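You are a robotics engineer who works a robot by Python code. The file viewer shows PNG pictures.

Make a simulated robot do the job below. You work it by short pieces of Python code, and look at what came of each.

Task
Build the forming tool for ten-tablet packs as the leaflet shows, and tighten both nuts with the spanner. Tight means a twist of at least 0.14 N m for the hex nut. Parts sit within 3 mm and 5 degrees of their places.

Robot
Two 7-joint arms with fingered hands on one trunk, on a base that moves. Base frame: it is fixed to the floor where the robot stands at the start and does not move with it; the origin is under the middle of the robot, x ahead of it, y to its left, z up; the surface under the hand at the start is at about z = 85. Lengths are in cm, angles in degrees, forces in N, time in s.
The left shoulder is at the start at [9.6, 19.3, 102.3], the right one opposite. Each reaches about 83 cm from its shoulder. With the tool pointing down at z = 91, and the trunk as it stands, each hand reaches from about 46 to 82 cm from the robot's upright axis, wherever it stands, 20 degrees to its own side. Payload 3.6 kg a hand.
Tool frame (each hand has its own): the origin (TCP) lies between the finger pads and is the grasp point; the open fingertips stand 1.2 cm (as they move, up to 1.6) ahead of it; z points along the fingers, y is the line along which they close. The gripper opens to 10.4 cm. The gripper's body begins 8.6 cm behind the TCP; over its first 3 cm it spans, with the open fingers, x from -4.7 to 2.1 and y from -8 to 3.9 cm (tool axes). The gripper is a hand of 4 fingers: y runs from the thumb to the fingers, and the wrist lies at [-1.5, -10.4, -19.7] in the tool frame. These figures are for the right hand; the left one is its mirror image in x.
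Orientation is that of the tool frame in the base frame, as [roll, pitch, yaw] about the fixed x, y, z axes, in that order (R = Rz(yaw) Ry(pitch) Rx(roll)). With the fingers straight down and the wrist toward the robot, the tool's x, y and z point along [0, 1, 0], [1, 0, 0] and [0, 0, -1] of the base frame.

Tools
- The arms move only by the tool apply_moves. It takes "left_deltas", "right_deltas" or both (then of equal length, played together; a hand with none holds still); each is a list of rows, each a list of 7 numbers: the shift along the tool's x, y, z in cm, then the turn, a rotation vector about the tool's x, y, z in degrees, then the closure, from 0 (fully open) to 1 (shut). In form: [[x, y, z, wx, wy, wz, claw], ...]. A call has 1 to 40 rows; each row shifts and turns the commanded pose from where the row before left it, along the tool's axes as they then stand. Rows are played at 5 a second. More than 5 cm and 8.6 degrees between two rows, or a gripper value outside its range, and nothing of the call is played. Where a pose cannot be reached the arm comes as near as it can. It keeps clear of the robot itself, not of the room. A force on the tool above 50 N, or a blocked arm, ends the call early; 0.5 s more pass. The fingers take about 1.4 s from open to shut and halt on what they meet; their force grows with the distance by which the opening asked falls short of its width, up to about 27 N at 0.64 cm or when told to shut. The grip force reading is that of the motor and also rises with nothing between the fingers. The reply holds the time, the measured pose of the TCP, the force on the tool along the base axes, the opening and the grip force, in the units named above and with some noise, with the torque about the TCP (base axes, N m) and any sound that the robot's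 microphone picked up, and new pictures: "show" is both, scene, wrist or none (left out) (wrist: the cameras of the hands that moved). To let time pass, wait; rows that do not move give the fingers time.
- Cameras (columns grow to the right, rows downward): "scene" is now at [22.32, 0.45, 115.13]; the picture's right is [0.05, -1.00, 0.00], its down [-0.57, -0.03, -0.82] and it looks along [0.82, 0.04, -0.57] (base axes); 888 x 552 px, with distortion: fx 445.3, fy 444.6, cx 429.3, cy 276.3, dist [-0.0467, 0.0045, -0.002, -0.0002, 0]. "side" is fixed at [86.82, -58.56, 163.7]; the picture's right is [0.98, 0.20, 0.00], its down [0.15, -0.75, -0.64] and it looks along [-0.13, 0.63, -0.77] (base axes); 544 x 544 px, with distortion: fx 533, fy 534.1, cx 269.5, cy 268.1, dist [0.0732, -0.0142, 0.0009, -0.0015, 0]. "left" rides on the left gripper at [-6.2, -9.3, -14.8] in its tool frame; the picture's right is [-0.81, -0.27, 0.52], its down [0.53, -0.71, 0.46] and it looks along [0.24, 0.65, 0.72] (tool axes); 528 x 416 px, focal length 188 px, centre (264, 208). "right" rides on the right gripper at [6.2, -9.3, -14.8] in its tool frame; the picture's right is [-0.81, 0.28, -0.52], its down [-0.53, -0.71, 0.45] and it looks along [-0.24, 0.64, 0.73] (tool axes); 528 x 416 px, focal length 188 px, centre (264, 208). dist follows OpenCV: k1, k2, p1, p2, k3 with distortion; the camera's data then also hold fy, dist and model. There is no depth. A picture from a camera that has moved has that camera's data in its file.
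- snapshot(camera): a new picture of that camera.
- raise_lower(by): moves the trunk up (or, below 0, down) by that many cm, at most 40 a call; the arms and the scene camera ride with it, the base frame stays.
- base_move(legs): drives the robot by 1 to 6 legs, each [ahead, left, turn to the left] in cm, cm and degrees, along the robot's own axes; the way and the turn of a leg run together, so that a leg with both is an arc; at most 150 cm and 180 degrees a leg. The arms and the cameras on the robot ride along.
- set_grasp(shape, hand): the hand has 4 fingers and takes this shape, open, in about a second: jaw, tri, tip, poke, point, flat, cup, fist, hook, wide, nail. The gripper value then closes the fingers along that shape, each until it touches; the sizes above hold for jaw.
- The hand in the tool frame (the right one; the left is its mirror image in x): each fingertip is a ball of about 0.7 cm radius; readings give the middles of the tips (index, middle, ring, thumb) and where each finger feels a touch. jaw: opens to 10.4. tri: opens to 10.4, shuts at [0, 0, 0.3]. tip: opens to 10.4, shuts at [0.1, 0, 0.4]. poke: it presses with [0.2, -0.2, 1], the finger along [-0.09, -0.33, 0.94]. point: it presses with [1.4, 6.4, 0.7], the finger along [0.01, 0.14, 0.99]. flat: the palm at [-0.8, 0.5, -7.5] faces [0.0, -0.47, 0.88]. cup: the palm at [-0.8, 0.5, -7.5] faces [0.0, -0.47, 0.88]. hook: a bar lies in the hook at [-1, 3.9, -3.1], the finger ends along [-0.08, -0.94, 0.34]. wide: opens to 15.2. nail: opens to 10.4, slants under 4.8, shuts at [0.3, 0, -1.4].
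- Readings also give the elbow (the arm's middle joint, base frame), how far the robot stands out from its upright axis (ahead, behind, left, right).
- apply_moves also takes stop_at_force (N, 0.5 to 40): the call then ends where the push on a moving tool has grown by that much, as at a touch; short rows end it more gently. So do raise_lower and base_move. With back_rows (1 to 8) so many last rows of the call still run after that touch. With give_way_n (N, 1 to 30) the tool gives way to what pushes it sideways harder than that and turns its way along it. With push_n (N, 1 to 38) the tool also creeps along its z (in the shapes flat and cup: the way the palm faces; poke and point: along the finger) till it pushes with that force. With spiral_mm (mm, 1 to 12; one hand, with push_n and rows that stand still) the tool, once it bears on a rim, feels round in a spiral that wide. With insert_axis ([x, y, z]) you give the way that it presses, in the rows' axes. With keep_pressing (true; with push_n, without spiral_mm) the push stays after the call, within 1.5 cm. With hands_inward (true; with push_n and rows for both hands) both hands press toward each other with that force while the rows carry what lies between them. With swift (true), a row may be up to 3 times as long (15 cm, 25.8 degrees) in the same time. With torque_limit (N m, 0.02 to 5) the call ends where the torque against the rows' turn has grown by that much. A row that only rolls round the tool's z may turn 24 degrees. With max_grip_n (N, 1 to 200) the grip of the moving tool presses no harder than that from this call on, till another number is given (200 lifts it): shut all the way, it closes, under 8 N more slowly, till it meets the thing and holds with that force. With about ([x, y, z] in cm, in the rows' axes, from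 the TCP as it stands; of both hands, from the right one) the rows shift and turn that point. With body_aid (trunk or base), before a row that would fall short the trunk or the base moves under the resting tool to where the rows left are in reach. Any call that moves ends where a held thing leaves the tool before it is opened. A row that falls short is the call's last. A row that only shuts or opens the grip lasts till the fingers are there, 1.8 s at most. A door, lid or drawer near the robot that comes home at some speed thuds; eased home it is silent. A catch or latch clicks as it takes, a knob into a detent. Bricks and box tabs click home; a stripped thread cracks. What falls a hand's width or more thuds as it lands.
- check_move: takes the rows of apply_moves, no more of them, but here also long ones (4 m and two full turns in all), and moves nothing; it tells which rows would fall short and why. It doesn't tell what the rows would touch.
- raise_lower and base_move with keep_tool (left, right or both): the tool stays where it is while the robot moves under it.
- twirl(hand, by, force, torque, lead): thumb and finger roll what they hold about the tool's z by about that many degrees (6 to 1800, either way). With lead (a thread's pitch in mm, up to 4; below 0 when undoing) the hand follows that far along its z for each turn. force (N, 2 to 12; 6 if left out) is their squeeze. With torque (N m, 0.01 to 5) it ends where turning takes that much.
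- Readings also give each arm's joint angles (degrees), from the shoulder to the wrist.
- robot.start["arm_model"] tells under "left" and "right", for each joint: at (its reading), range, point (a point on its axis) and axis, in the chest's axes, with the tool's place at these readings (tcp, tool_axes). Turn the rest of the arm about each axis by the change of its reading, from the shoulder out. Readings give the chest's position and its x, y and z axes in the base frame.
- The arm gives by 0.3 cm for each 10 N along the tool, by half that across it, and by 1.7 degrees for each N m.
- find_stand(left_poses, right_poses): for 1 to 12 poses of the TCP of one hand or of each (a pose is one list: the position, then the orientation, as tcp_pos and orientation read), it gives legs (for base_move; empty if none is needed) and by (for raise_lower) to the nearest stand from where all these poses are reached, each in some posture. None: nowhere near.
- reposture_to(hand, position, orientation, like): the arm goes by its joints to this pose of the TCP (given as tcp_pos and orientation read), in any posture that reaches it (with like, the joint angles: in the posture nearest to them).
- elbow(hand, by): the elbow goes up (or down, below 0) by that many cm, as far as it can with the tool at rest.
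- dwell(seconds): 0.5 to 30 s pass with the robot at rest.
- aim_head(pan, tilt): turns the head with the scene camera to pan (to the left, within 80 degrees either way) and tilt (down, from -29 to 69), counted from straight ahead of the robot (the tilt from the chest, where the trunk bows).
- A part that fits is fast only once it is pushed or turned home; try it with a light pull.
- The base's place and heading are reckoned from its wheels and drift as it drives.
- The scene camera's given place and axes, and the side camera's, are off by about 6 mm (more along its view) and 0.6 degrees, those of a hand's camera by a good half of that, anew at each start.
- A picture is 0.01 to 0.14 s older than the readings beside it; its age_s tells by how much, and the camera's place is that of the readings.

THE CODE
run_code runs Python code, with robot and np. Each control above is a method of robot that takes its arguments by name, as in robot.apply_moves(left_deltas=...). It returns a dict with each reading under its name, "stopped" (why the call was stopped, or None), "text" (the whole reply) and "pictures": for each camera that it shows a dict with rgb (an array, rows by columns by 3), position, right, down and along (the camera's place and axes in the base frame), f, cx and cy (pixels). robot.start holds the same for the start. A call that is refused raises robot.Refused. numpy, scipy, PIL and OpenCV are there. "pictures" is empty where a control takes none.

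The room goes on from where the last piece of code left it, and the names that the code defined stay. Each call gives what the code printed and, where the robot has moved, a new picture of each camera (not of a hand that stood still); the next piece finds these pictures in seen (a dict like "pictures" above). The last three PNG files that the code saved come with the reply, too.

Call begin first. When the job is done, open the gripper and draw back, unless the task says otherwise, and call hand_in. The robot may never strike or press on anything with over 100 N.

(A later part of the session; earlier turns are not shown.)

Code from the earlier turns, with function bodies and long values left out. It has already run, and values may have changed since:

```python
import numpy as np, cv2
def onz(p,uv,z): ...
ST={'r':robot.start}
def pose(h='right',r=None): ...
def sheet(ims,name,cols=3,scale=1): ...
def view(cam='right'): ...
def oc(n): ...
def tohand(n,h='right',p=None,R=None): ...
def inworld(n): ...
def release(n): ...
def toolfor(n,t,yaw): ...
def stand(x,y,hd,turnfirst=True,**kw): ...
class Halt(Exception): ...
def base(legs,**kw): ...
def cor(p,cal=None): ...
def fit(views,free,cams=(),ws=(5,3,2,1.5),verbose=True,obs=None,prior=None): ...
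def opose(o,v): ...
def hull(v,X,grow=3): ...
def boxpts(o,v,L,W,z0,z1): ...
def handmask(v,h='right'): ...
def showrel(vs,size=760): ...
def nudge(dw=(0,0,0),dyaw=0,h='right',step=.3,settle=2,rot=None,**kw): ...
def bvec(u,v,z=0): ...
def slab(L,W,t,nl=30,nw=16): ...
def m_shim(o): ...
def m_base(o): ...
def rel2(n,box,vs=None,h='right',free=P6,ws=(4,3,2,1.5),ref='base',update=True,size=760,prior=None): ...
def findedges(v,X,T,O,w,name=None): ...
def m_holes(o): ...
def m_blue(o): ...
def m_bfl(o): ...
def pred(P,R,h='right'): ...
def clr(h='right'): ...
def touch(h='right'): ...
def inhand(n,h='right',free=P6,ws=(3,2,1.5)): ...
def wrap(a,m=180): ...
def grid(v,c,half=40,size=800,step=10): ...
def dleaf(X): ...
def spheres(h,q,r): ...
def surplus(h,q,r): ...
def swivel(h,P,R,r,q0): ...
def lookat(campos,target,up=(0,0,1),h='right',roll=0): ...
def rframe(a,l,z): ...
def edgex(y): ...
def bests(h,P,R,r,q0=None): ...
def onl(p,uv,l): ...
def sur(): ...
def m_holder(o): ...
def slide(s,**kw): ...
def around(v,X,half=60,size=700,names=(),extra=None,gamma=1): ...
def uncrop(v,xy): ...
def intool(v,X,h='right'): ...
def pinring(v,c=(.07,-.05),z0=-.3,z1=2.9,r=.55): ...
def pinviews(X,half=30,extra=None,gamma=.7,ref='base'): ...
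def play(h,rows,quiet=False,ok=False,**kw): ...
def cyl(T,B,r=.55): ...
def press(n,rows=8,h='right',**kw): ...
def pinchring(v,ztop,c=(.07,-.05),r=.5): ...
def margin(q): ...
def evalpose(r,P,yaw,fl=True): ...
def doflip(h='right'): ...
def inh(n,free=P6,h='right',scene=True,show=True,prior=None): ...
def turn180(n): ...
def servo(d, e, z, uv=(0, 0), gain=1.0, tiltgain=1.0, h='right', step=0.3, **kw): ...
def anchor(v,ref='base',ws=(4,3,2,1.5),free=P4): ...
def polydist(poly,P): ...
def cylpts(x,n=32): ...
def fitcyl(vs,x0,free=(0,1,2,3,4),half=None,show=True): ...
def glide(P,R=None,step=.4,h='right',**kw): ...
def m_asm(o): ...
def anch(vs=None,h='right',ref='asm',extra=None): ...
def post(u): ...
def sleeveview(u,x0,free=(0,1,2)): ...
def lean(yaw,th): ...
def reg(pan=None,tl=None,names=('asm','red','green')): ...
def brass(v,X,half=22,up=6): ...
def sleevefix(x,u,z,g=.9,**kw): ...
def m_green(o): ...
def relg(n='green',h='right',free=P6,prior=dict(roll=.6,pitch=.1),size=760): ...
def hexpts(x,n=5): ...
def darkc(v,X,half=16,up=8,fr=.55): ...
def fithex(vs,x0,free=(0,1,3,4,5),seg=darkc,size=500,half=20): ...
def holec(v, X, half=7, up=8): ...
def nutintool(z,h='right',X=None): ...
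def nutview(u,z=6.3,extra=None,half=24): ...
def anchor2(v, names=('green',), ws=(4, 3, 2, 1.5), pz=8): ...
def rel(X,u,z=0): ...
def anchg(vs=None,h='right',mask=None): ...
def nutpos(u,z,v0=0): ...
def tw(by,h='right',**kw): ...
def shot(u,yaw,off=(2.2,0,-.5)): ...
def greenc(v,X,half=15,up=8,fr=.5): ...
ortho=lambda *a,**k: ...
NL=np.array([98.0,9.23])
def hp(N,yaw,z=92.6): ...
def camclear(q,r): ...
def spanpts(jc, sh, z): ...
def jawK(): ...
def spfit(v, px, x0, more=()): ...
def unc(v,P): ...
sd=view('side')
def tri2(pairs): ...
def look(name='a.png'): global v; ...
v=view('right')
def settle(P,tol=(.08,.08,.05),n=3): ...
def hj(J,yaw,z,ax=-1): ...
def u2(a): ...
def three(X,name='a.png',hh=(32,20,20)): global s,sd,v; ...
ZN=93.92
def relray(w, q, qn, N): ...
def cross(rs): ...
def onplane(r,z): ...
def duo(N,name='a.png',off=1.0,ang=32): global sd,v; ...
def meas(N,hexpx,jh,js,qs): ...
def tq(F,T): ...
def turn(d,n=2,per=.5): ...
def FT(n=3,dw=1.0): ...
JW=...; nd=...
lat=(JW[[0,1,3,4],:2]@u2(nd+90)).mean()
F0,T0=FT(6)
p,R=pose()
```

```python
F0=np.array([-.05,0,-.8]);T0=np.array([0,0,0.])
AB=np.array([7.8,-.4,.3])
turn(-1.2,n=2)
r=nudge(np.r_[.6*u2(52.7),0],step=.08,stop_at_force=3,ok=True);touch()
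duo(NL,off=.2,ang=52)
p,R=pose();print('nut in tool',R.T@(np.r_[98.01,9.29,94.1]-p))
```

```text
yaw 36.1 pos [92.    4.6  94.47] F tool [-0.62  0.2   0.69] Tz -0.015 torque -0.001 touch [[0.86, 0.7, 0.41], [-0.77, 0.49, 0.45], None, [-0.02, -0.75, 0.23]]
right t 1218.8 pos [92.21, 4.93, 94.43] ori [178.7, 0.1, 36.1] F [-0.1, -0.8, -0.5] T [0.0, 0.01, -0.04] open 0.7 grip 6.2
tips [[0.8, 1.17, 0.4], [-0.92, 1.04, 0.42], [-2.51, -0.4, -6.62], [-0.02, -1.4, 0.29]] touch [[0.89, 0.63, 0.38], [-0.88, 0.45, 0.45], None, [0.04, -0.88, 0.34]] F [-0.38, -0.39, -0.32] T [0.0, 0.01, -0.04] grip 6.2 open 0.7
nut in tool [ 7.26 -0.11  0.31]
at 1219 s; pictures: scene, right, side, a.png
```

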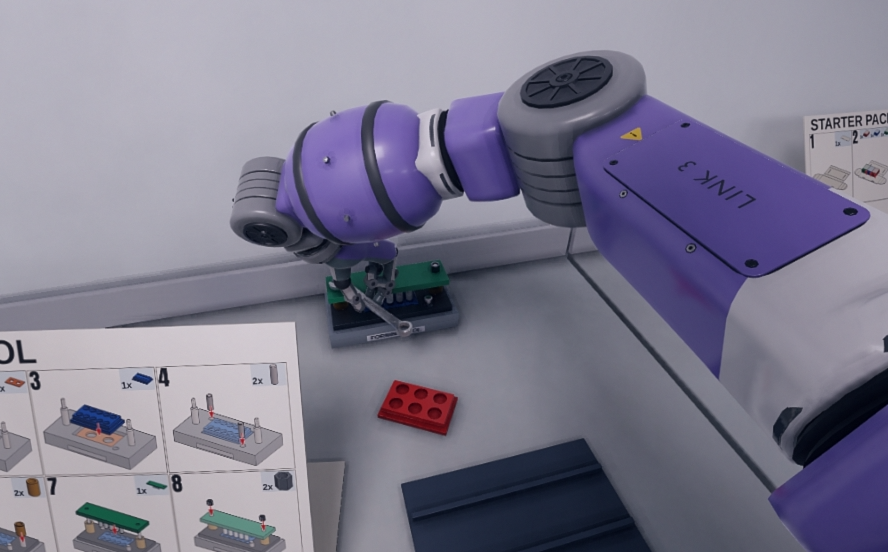

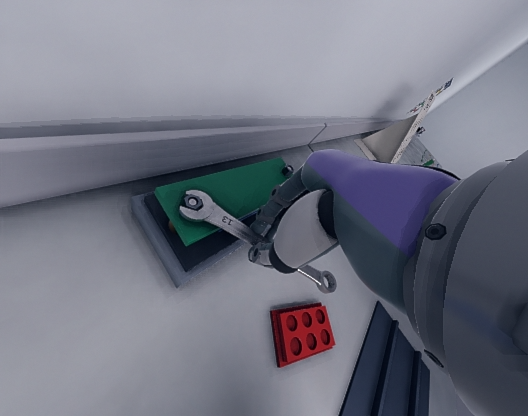

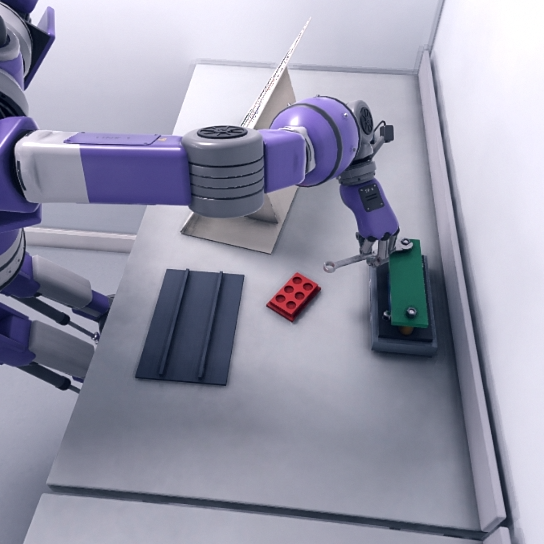

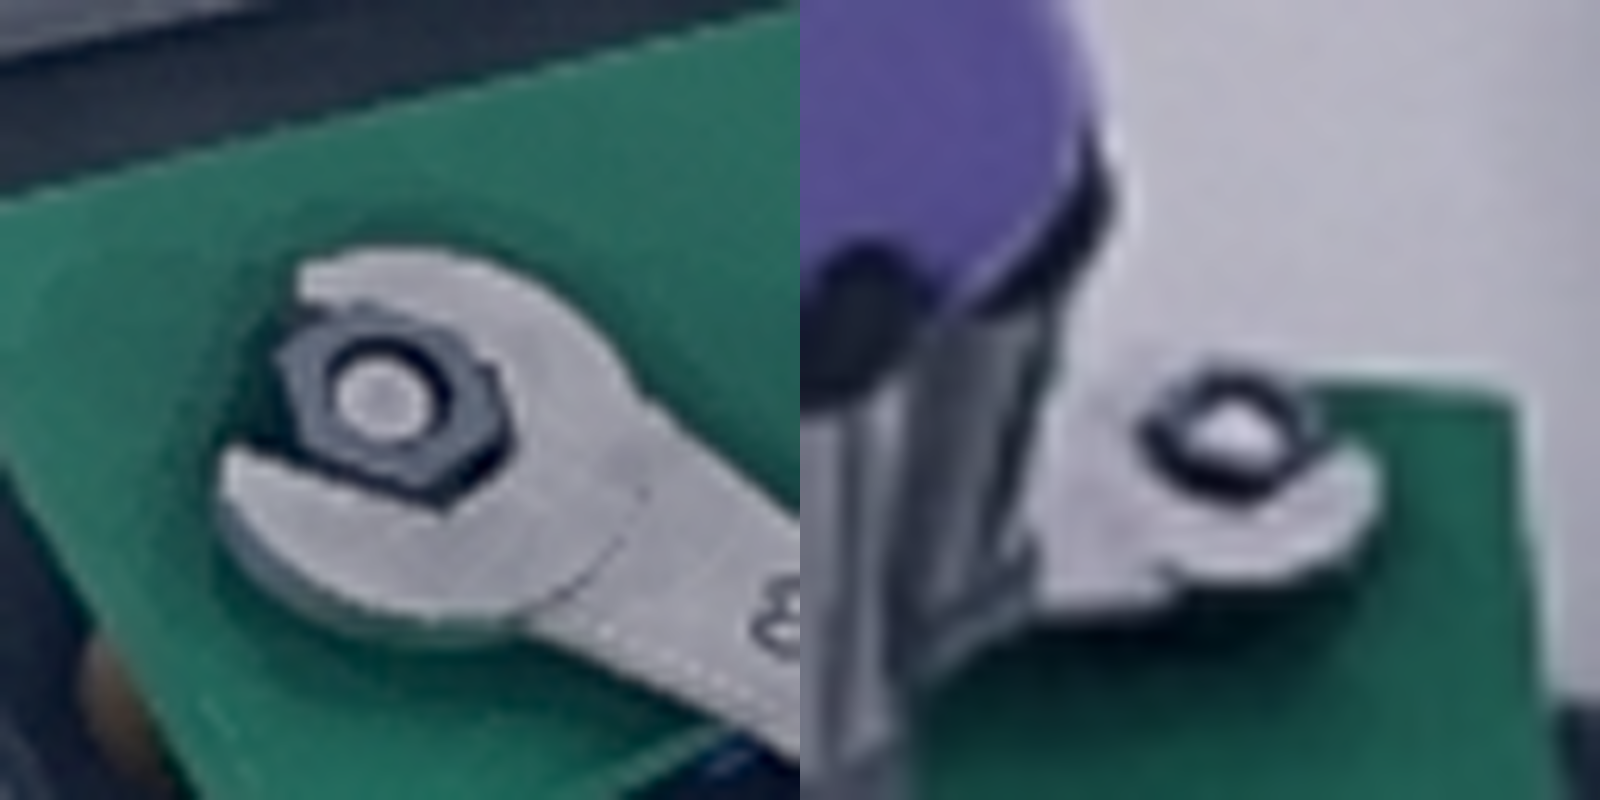

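```python
r=nudge(np.r_[.12*u2(52.7),-.2],step=.08,stop_at_force=3,ok=True);touch()
p,R=pose();AB=R.T@(np.r_[98.01,9.29,94.0]-p);print(AB)
for i in range(5):
    if turn(2.0,n=3)>.2: break
sur();duo(NL,off=.2,ang=45)
```

```text
right t 1220.0 pos [92.38, 5.07, 94.32] ori [178.7, 0.1, 36.1] F [-1.7, -1.2, -0.2] T [-0.02, 0.01, -0.02] open 0.7 grip 6.4
tips [[0.8, 1.17, 0.4], [-0.86, 0.98, 0.52], [-2.51, -0.4, -6.62], [-0.02, -1.4, 0.29]] touch [[0.86, 0.64, 0.39], [-0.88, 0.51, 0.38], None, [0.04, -0.83, 0.26]] F [-0.43, -0.89, -1.03] T [-0.02, 0.01, -0.02] grip 6.4 open 0.7
[ 7.04 -0.1   0.31]
yaw 34.5 pos [92.23  5.22 94.23] F tool [-0.81  1.29  0.86] Tz -0.023 torque 0.068 touch [[0.91, 0.6, 0.41], [-0.93, 0.49, 0.42], None, [-0.11, -0.85, 0.26]]
yaw 32.3 pos [92.14  5.37 94.08] F tool [-1.23  1.44  0.57] Tz -0.01 torque 0.091 touch [[0.87, 0.63, 0.39], [-0.76, 0.54, 0.38], None, [0.01, -0.81, 0.32]]
yaw 30.4 pos [91.98  5.53 94.13] F tool [-0.09  1.55  0.74] Tz -0.003 torque 0.106 touch [[0.93, 0.59, 0.37], [-0.86, 0.46, 0.38], None, [0.01, -0.84, 0.32]]
yaw 28.4 pos [91.84  5.77 94.12] F tool [-1.62  1.7   0.63] Tz -0.013 torque 0.106 touch [[1.01, 0.65, 0.36], [-0.91, 0.51, 0.35], None, [0.0, -0.77, 0.28]]
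yaw 26.4 pos [91.76  5.97 94.15] F tool [-1.59  1.78  0.37] Tz -0.01 torque 0.115 touch [[0.89, 0.61, 0.45], [-0.94, 0.6, 0.4], None, [0.02, -0.82, 0.31]]
q [118.0, 21.2, -113.6, 64.7, 74.4, -97.3, 132.6] elbow [71.73, -8.77, 122.03] surplus [ 5.6  58.42 12.17 13.36] chest [30.89, 2.7, 121.93]
at 1233 s; pictures: scene, right, side, a.png
```

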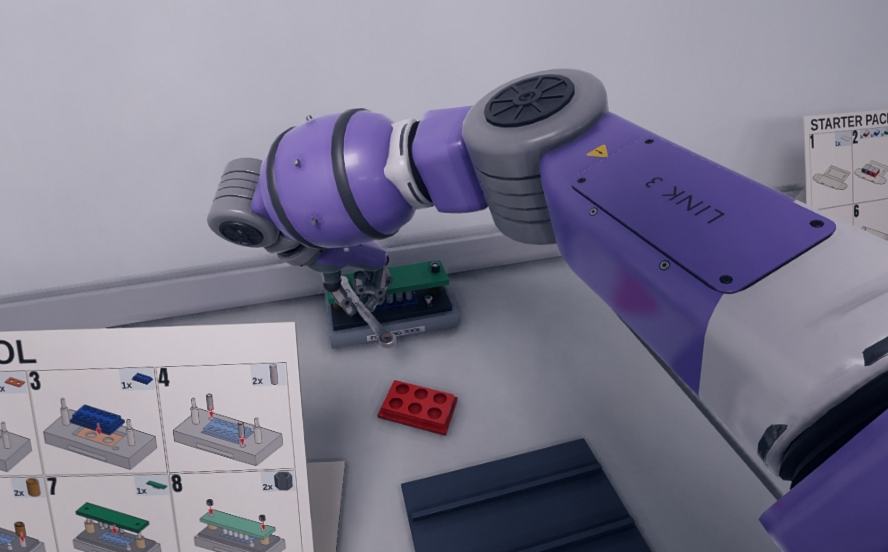

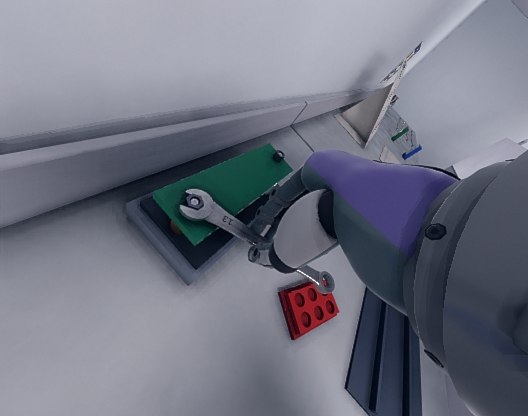

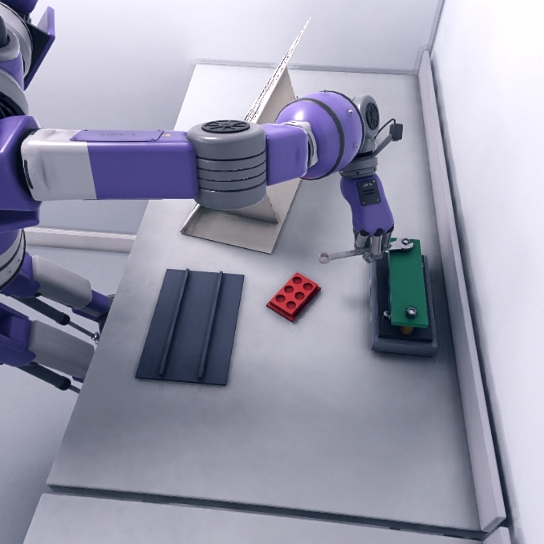

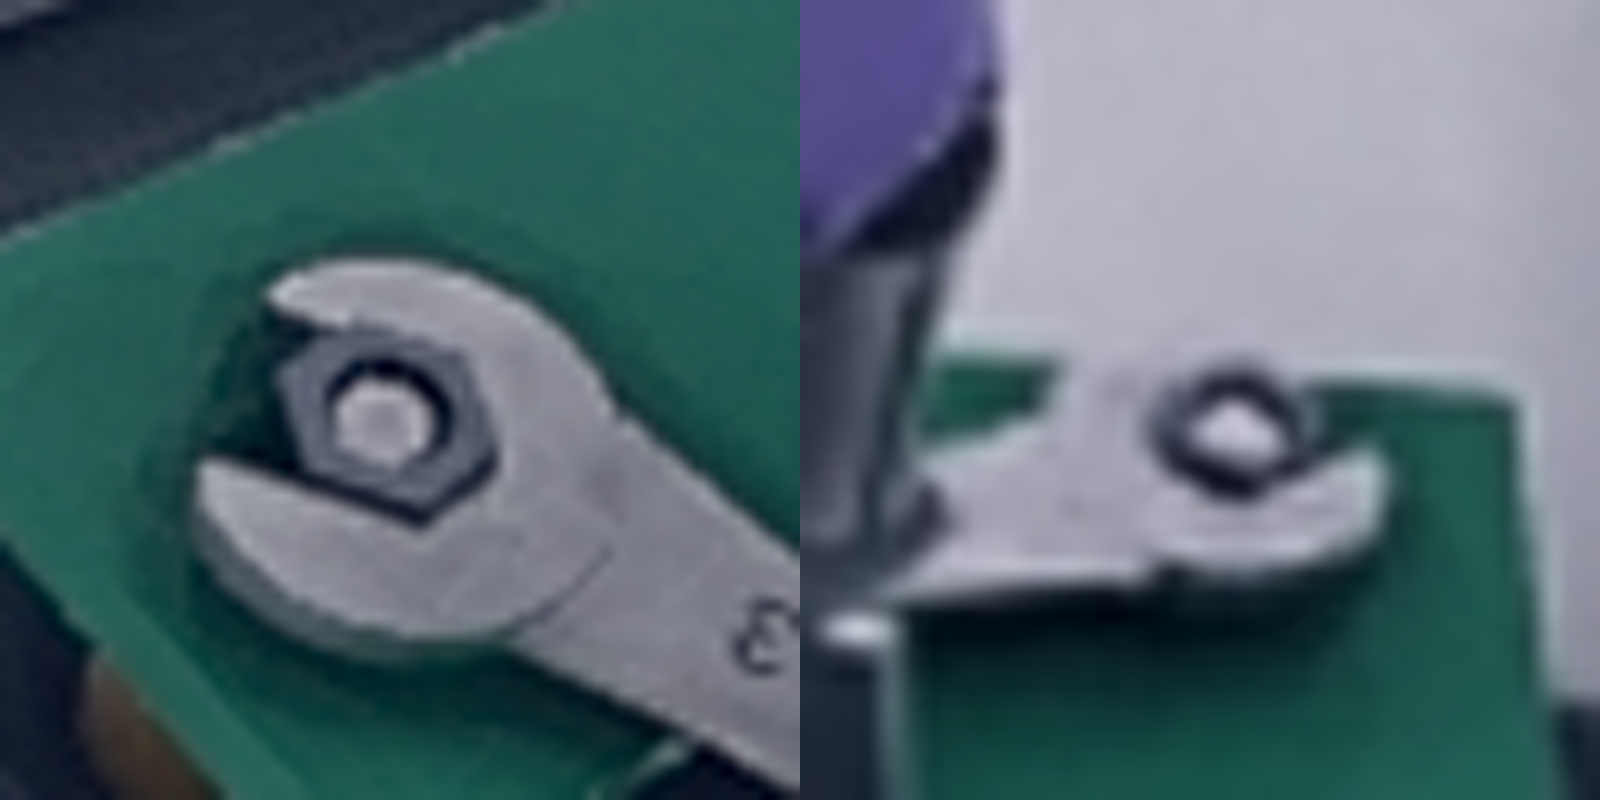

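```python
print(robot.check_move(right_deltas=[[0,0,0,0,0,2.5,1]]*12,about=list(AB))['text'][:250])
play('right',[[-.04,0,0,0,0,0,1]],quiet=True,ok=True)
for i in range(6):
    t=turn(2.5,n=3);r=ST['r'];s_=surplus('right',r['right_joint angles'],r)[0]
    if t>.24 or s_<3: break
sur();duo(NL,off=.2,ang=30)
```

```text
every row is in reach
right fingertips at the last pose, as now bent (base frame): [[91.8, 8.5, 93.6], [90.0, 8.7, 93.7], [88.4, 10.3, 100.7], [91.0, 11.1, 93.8]]
yaw 23.9 pos [91.59  6.37 94.07] F tool [0.15 2.   0.78] Tz -0.017 torque 0.126 touch [[0.84, 0.63, 0.5], [-0.85, 0.57, 0.39], None, [0.04, -0.8, 0.3]]
yaw 21.1 pos [91.42  6.69 94.13] F tool [-0.11  1.48  0.74] Tz -0.003 torque 0.102 touch [[0.91, 0.59, 0.38], [-0.9, 0.49, 0.44], None, [-0.01, -0.8, 0.33]]
yaw 19.0 pos [91.26  6.96 94.17] F tool [0.72 1.92 0.62] Tz -0.03 torque 0.106 touch [[0.93, 0.58, 0.49], [-0.95, 0.44, 0.35], None, [0.04, -0.79, 0.36]]
yaw 16.1 pos [91.19  7.07 94.12] F tool [1.29 2.17 0.67] Tz -0.023 torque 0.132 touch [[0.91, 0.59, 0.52], [-0.84, 0.48, 0.41], None, [0.0, -0.72, 0.3]]
yaw 13.7 pos [91.14  7.47 94.13] F tool [0.46 2.46 0.77] Tz -0.02 torque 0.155 touch [[1.07, 0.57, 0.4], [-0.87, 0.47, 0.45], None, [-0.01, -0.79, 0.33]]
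yaw 11.1 pos [91.05  7.75 94.12] F tool [-0.54  2.7   0.76] Tz -0.027 torque 0.164 touch [[0.99, 0.59, 0.46], [-0.85, 0.59, 0.44], None, [0.04, -0.69, 0.27]]
q [114.5, 13.3, -110.3, 49.3, 78.7, -103.7, 138.8] elbow [70.75, -4.51, 120.49] surplus [ 4.77 55.68  9.88 13.25] chest [30.9, 2.69, 121.93]
at 1250 s; pictures: scene, right, side, a.png
```

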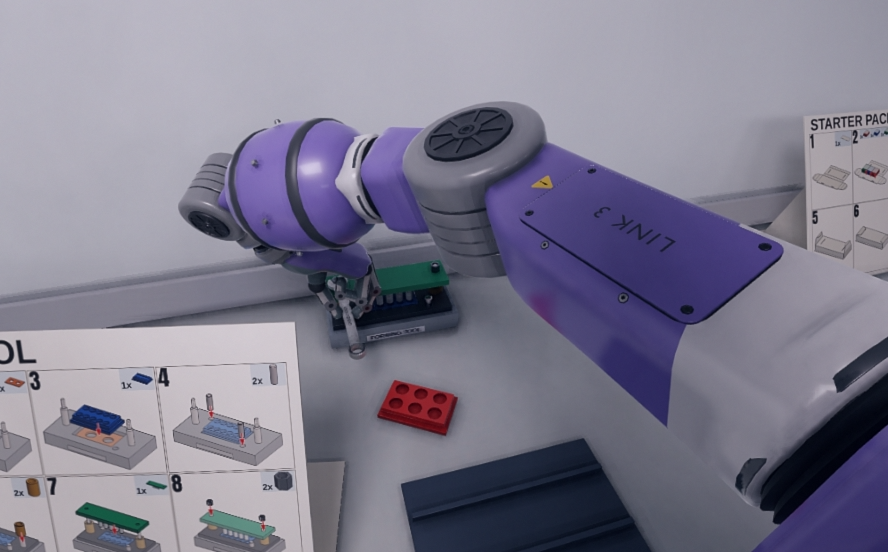

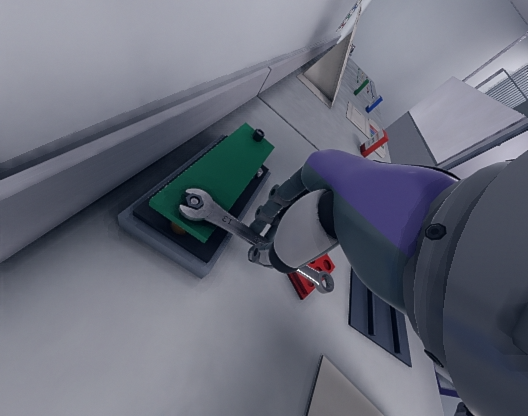

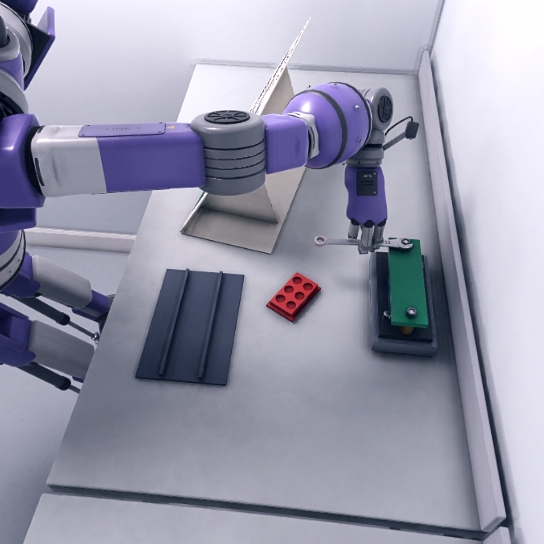

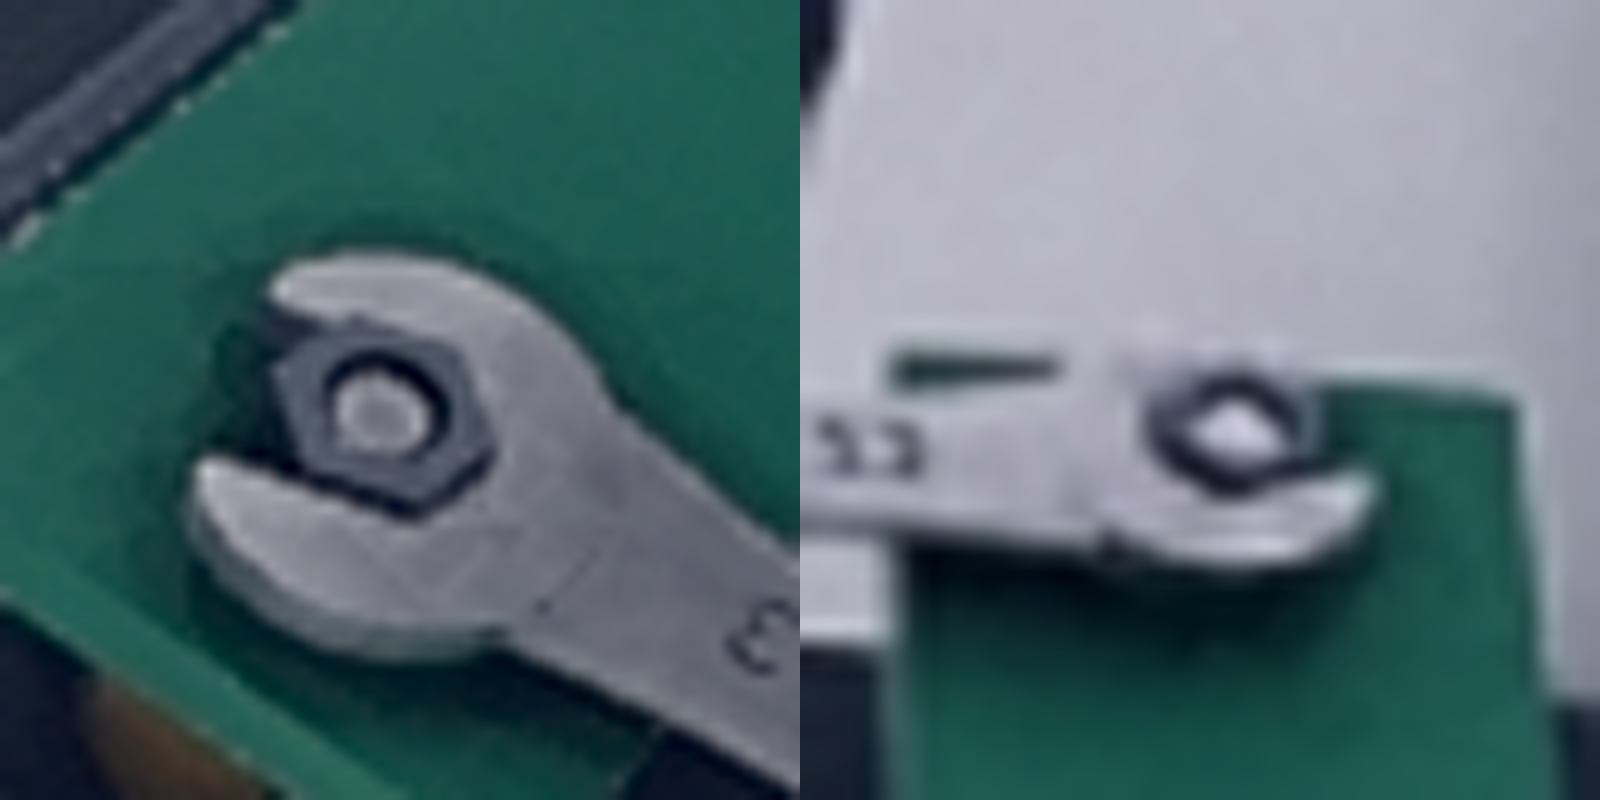

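```python
for i in range(6):
    t=turn(2.5,n=4);r=ST['r'];s_=surplus('right',r['right_joint angles'],r)[0];print('   leaflet',s_.round(1),r['right_joint angles'])
    if t>.235 or s_<2.8: break
sur();duo(NL,off=.2,ang=15)
```

```text
yaw 8.9 pos [91.03  8.03 94.23] F tool [-1.27  2.72  0.72] Tz -0.032 torque 0.159 touch [[0.86, 0.63, 0.42], [-0.79, 0.54, 0.42], None, [0.08, -0.76, 0.34]]
   leaflet 4.8 [114.0, 11.6, -109.8, 45.8, 79.2, -104.7, 139.1]
yaw 6.4 pos [91.01  8.36 94.11] F tool [-1.67  2.64  0.59] Tz -0.038 torque 0.147 touch [[0.91, 0.56, 0.41], [-0.91, 0.49, 0.4], None, [-0.02, -0.79, 0.45]]
   leaflet 4.7 [113.3, 9.9, -109.4, 42.0, 79.6, -105.4, 139.3]
yaw 3.8 pos [90.8   8.64 94.04] F tool [1.3  2.37 0.64] Tz -0.008 torque 0.161 touch [[0.87, 0.62, 0.47], [-0.91, 0.44, 0.39], None, [0.01, -0.77, 0.44]]
   leaflet 4.3 [112.6, 7.9, -108.9, 37.9, 80.0, -106.4, 139.5]
yaw 1.4 pos [90.86  8.99 94.12] F tool [-0.31  2.79  0.61] Tz -0.002 torque 0.194 touch [[0.88, 0.6, 0.49], [-0.91, 0.52, 0.39], None, [0.05, -0.82, 0.41]]
   leaflet 3.6 [111.9, 5.7, -108.6, 33.1, 80.2, -106.9, 139.3]
yaw -1.1 pos [90.91  9.33 94.28] F tool [-0.53  2.9   0.64] Tz -0.02 torque 0.184 touch [[0.79, 0.64, 0.55], [-0.92, 0.64, 0.27], None, [0.0, -0.83, 0.36]]
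   leaflet 2.0 [110.7, 2.0, -108.5, 25.1, 80.1, -107.4, 137.4]
q [110.7, 2.0, -108.5, 25.1, 80.1, -107.4, 137.4] elbow [68.13, 0.87, 118.13] surplus [ 2.02 53.83  7.86 13.33] chest [30.89, 2.69, 121.93]
at 1266 s; pictures: scene, right, side, a.png
```

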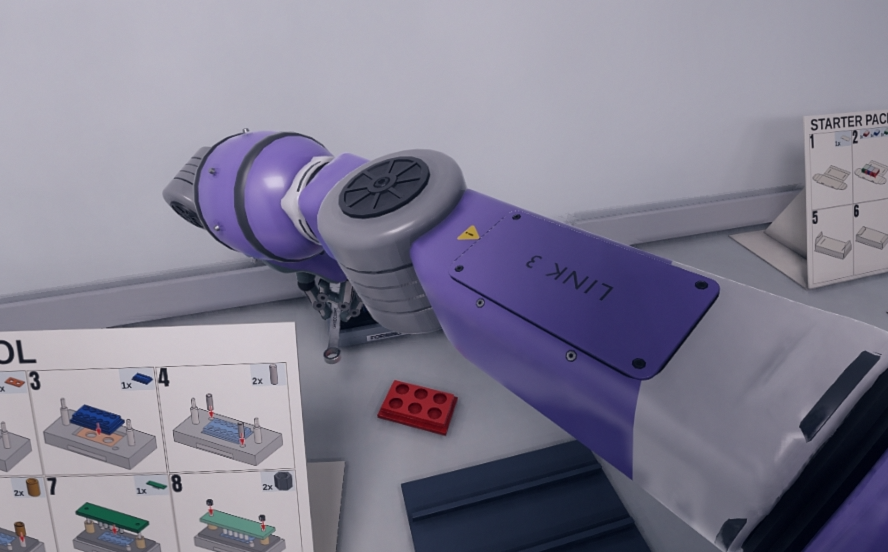

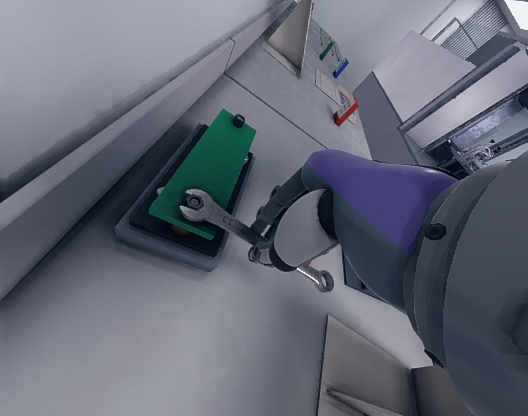

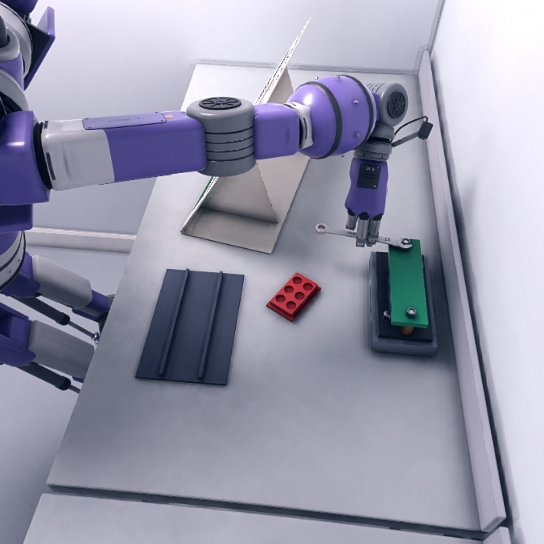

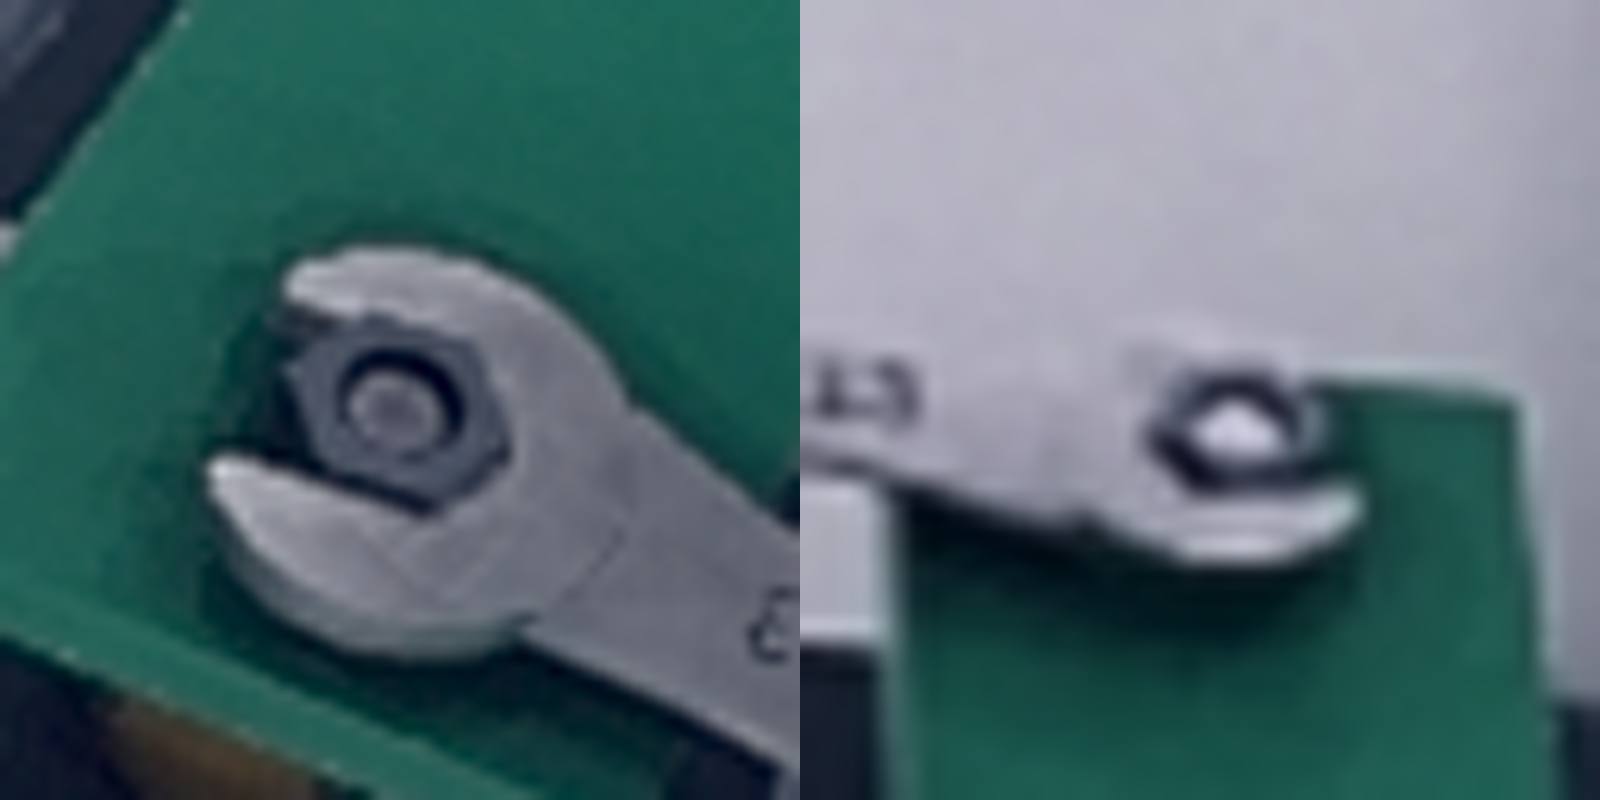

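```python
for i in range(4):
    t=turn(-1.0,n=2)
    if t<.045: break
yaw=ST['r']['right_orientation'][2]
r=nudge(np.r_[-1.0*u2(yaw+16),0.0],step=.12,stop_at_force=3,ok=True);touch();sur()
if not r['stopped']:
    r=nudge(np.r_[-1.4*u2(yaw+16),0.0],step=.2,stop_at_force=3,ok=True);sur()
duo(NL,off=1,ang=15)
```

```text
yaw -0.4 pos [90.91  9.25 94.03] F tool [0.07 1.35 0.65] Tz -0.02 torque 0.076 touch [[0.76, 0.59, 0.51], [-0.93, 0.48, 0.45], None, [0.01, -0.78, 0.43]]
yaw 0.5 pos [90.8   9.09 94.13] F tool [0.01 0.96 0.63] Tz -0.035 torque 0.033 touch [[0.83, 0.58, 0.52], [-0.81, 0.49, 0.43], None, [0.0, -0.82, 0.43]]
right t 1272.0 pos [89.81, 8.87, 94.04] ori [179.1, -0.5, 0.5] F [0.3, 0.3, -1.3] T [-0.02, 0.0, -0.03] open 0.47 grip 5.5
tips [[0.82, 1.13, 0.5], [-0.82, 0.96, 0.35], [-2.51, -0.4, -6.62], [0.02, -1.44, 0.37]] touch [[0.74, 0.59, 0.48], [-0.72, 0.53, 0.48], None, [0.01, -0.77, 0.38]] F [-0.31, -0.33, -1.01] T [-0.02, 0.0, -0.03] grip 5.5 open 0.47
q [112.4, 8.5, -107.4, 39.7, 80.4, -108.3, 143.9] elbow [69.73, -2.39, 119.2] surplus [ 4.26 54.27  9.15 13.37] chest [30.9, 2.72, 121.92]
right t 1274.3 pos [88.51, 8.44, 94.13] ori [179.1, -0.5, 0.5] F [-0.2, -0.4, -0.9] T [-0.01, -0.02, 0.03] open 0.65 grip 6.5
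q [114.2, 12.0, -109.3, 48.8, 83.7, -108.4, 149.4] elbow [70.52, -3.89, 120.21] surplus [ 4.32 54.57 10.57 13.4 ] chest [30.9, 2.71, 121.93]
at 1274 s; pictures: scene, right, side, a.png
```

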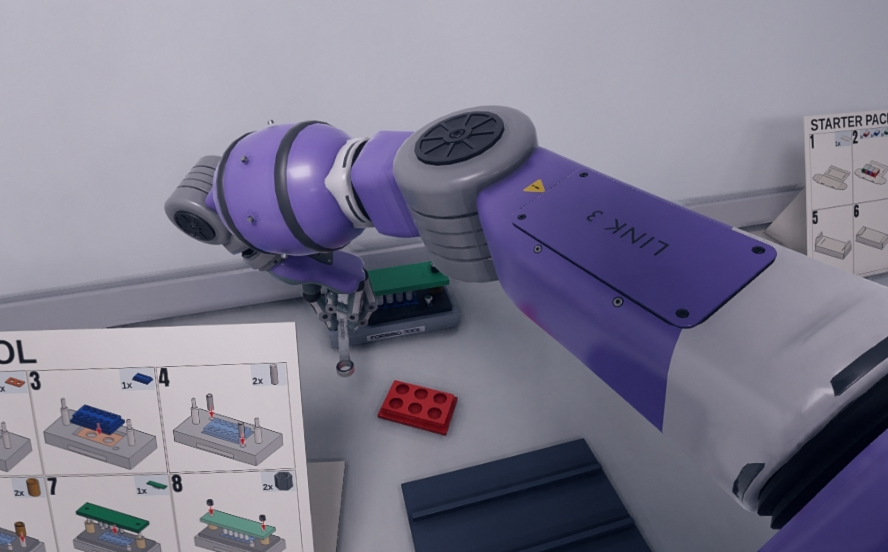

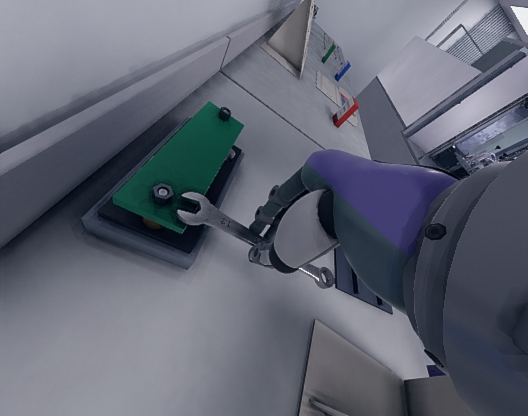

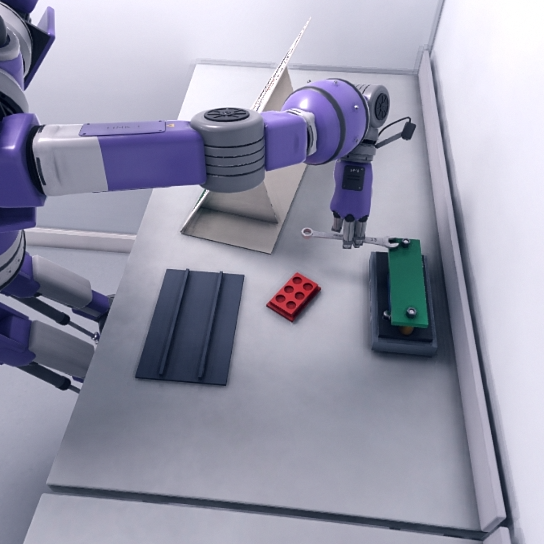

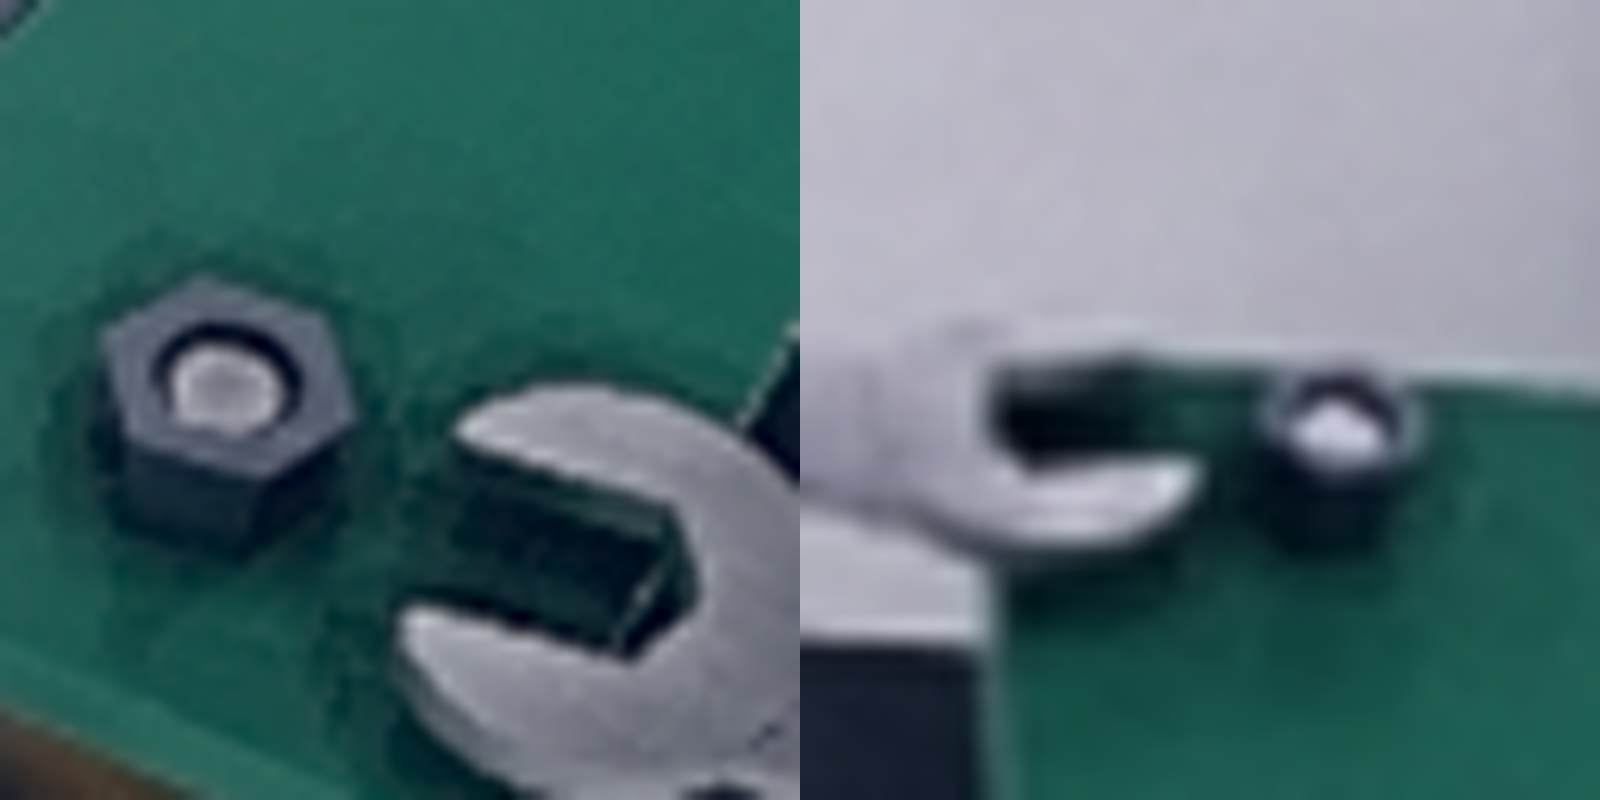

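```python
Hw=np.array([onz(cor(v),q,ZN) for q in unc(v,[(100,338),(207,275),(324,312),(357,415),(258,479),(128,443)])]);c=Hw.mean(0)
a=np.degrees(np.arctan2(*(Hw-c)[:,1::-1].T));print(c,np.degrees(np.angle(np.exp(6j*np.radians(a)).mean()))/6%60)
nudge((0,0,1.2),step=.4)
p,R=pose();ab=R.T@(np.r_[98.01,9.29,95.2]-p)
ax=R.T@np.array([0,0,1.])
rows=[[0,0,0,*(ax*3),1]]*20
print(robot.check_move(right_deltas=rows,about=list(ab))['text'][:100])
for k in range(2):
    play('right',rows[:10]+[[0,0,0,0,0,0,1]],about=list(ab));sur()
touch();duo(NL,off=1.2,ang=76)
```

```text
[97.98  9.45 93.92] 17.585503589360936
right t 1275.5 pos [88.68, 8.6, 95.26] ori [179.2, -0.5, 0.5] F [-0.2, 0.0, -0.4] T [0.0, -0.02, 0.03] open 0.67 grip 5.8
every row is in reach
right fingertips at the last pose, as now bent (base frame): [[95.1, 1.0, 95.0
right t 1277.9 pos [90.19, 3.75, 95.33] ori [179.0, -0.5, 30.9] F [0.3, 0.3, -1.2] T [0.03, 0.01, 0.0] open 0.67 grip 6.5
q [120.6, 28.8, -113.3, 78.3, 71.9, -97.6, 134.2] elbow [72.01, -12.82, 123.76] surplus [ 5.78 61.03 14.9  14.63] chest [30.84, 2.55, 122.1]
right t 1280.3 pos [93.88, 0.67, 95.47] ori [179.3, -0.1, 60.7] F [-0.2, 0.0, -0.7] T [0.03, -0.03, 0.01] open 0.64 grip 6.5
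q [125.1, 40.8, -118.1, 88.2, 61.3, -78.8, 109.0] elbow [71.47, -19.74, 124.45] surplus [ 9.84 64.99 12.18 14.77] chest [30.85, 2.79, 122.02]
tips [[0.82, 1.02, 0.41], [-0.75, 0.96, 0.45], [-2.51, -0.4, -6.62], [0.1, -1.41, 0.34]] touch [[1.06, 0.4, 0.42], [-0.77, 0.48, 0.55], None, [0.05, -0.85, 0.45]] F None T [0.03, -0.03, 0.01] grip 6.5 open 0.64
at 1280 s; pictures: scene, right, side, a.png
```

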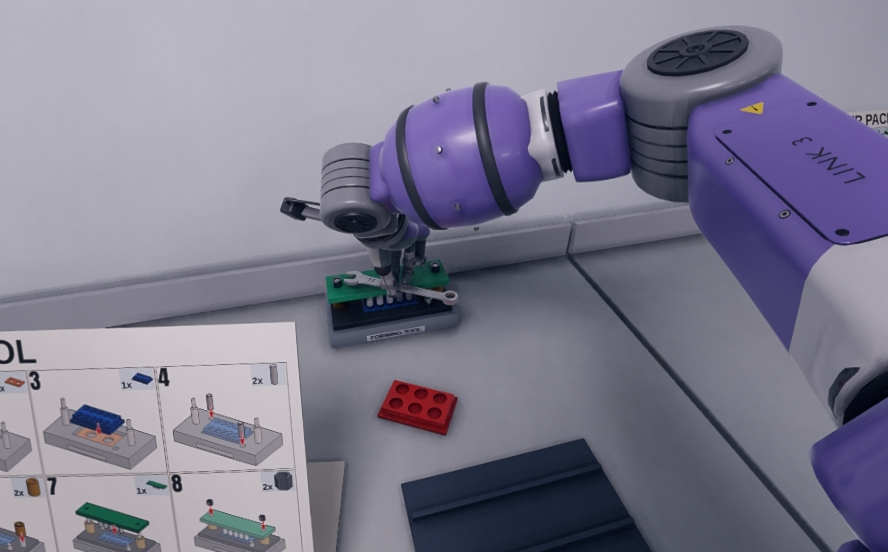

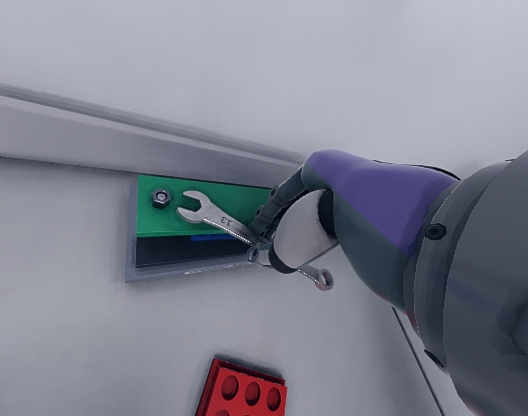

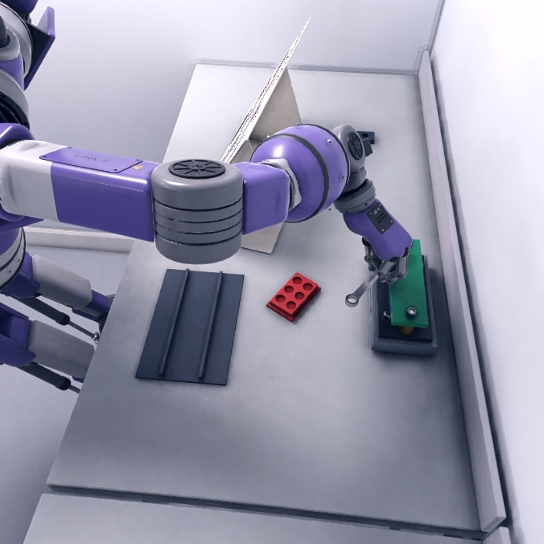

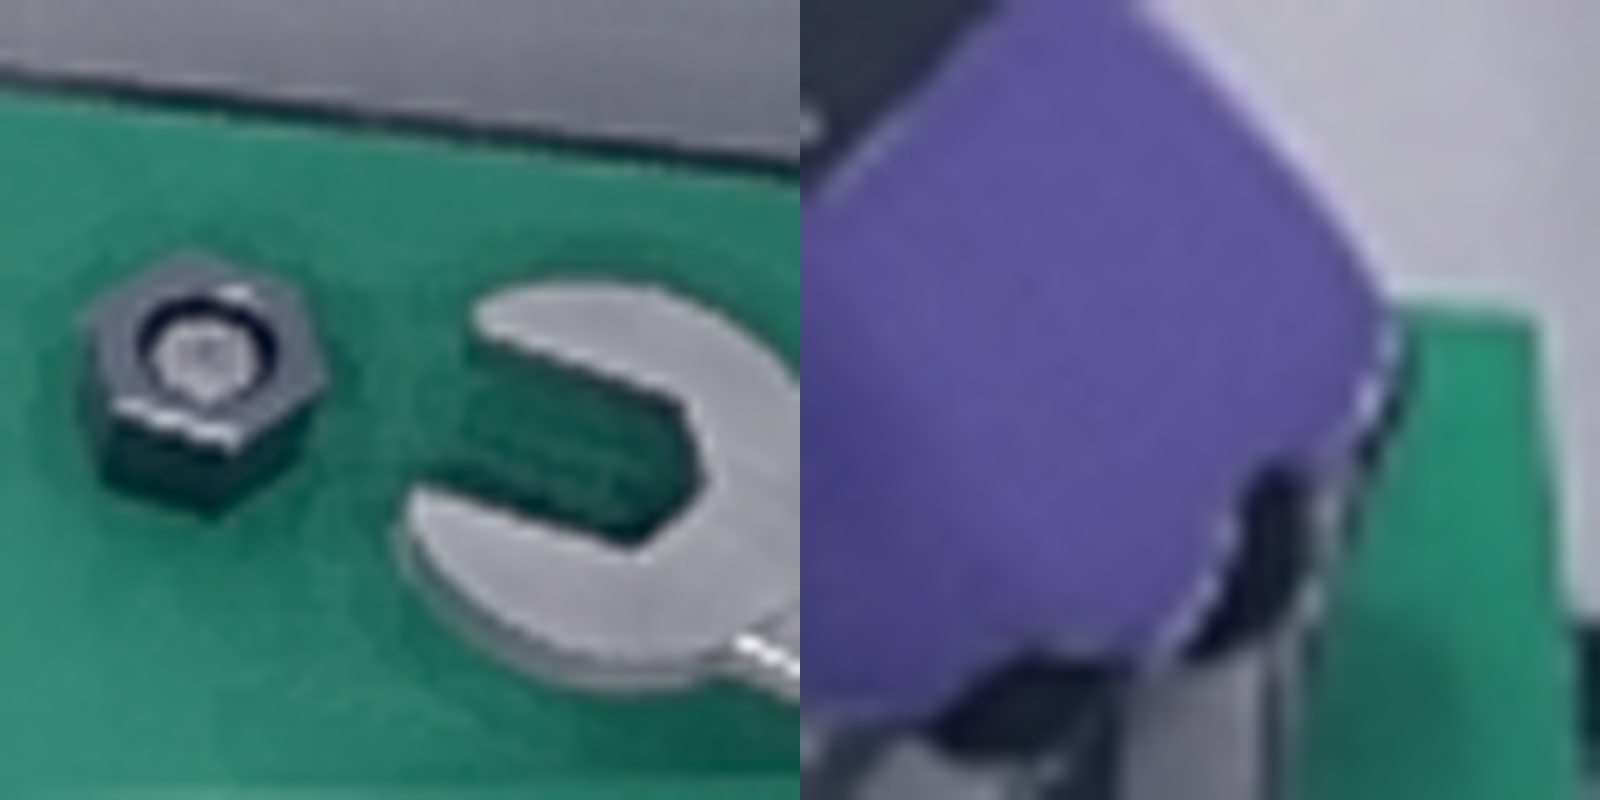

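```python
def duo2(N,name='a.png',off=1.0,ang=32):
    global v,sd
    v=view('right');sd=view('scene');X=np.r_[np.array(N)-off*u2(ang),93.9]
    ims=[around(w,X,half=h_,size=800,extra=np.array([X+[0,0,-100]]),gamma=g) for w,h_,g in zip((v,sd),(32,20),(.7,.6))]
    sheet(ims,name,2)
nudge((0,0,-.95),step=.2,stop_at_force=3,ok=True);touch()
duo2(NL,off=1.2,ang=77)
```

```text
right t 1281.9 pos [93.77, 0.73, 94.48] ori [179.2, 0.0, 60.6] F [0.7, -0.1, -0.2] T [-0.02, 0.01, 0.0] open 0.71 grip 6.6
tips [[0.82, 1.02, 0.41], [-0.9, 1.09, 0.47], [-2.51, -0.4, -6.62], [0.09, -1.5, 0.31]] touch [[0.89, 0.46, 0.4], [-0.84, 0.38, 0.37], None, [0.11, -0.85, 0.28]] F [0.17, 0.34, -0.29] T [-0.02, 0.01, 0.0] grip 6.6 open 0.71
at 1282 s; pictures: scene, right, side, a.png
```

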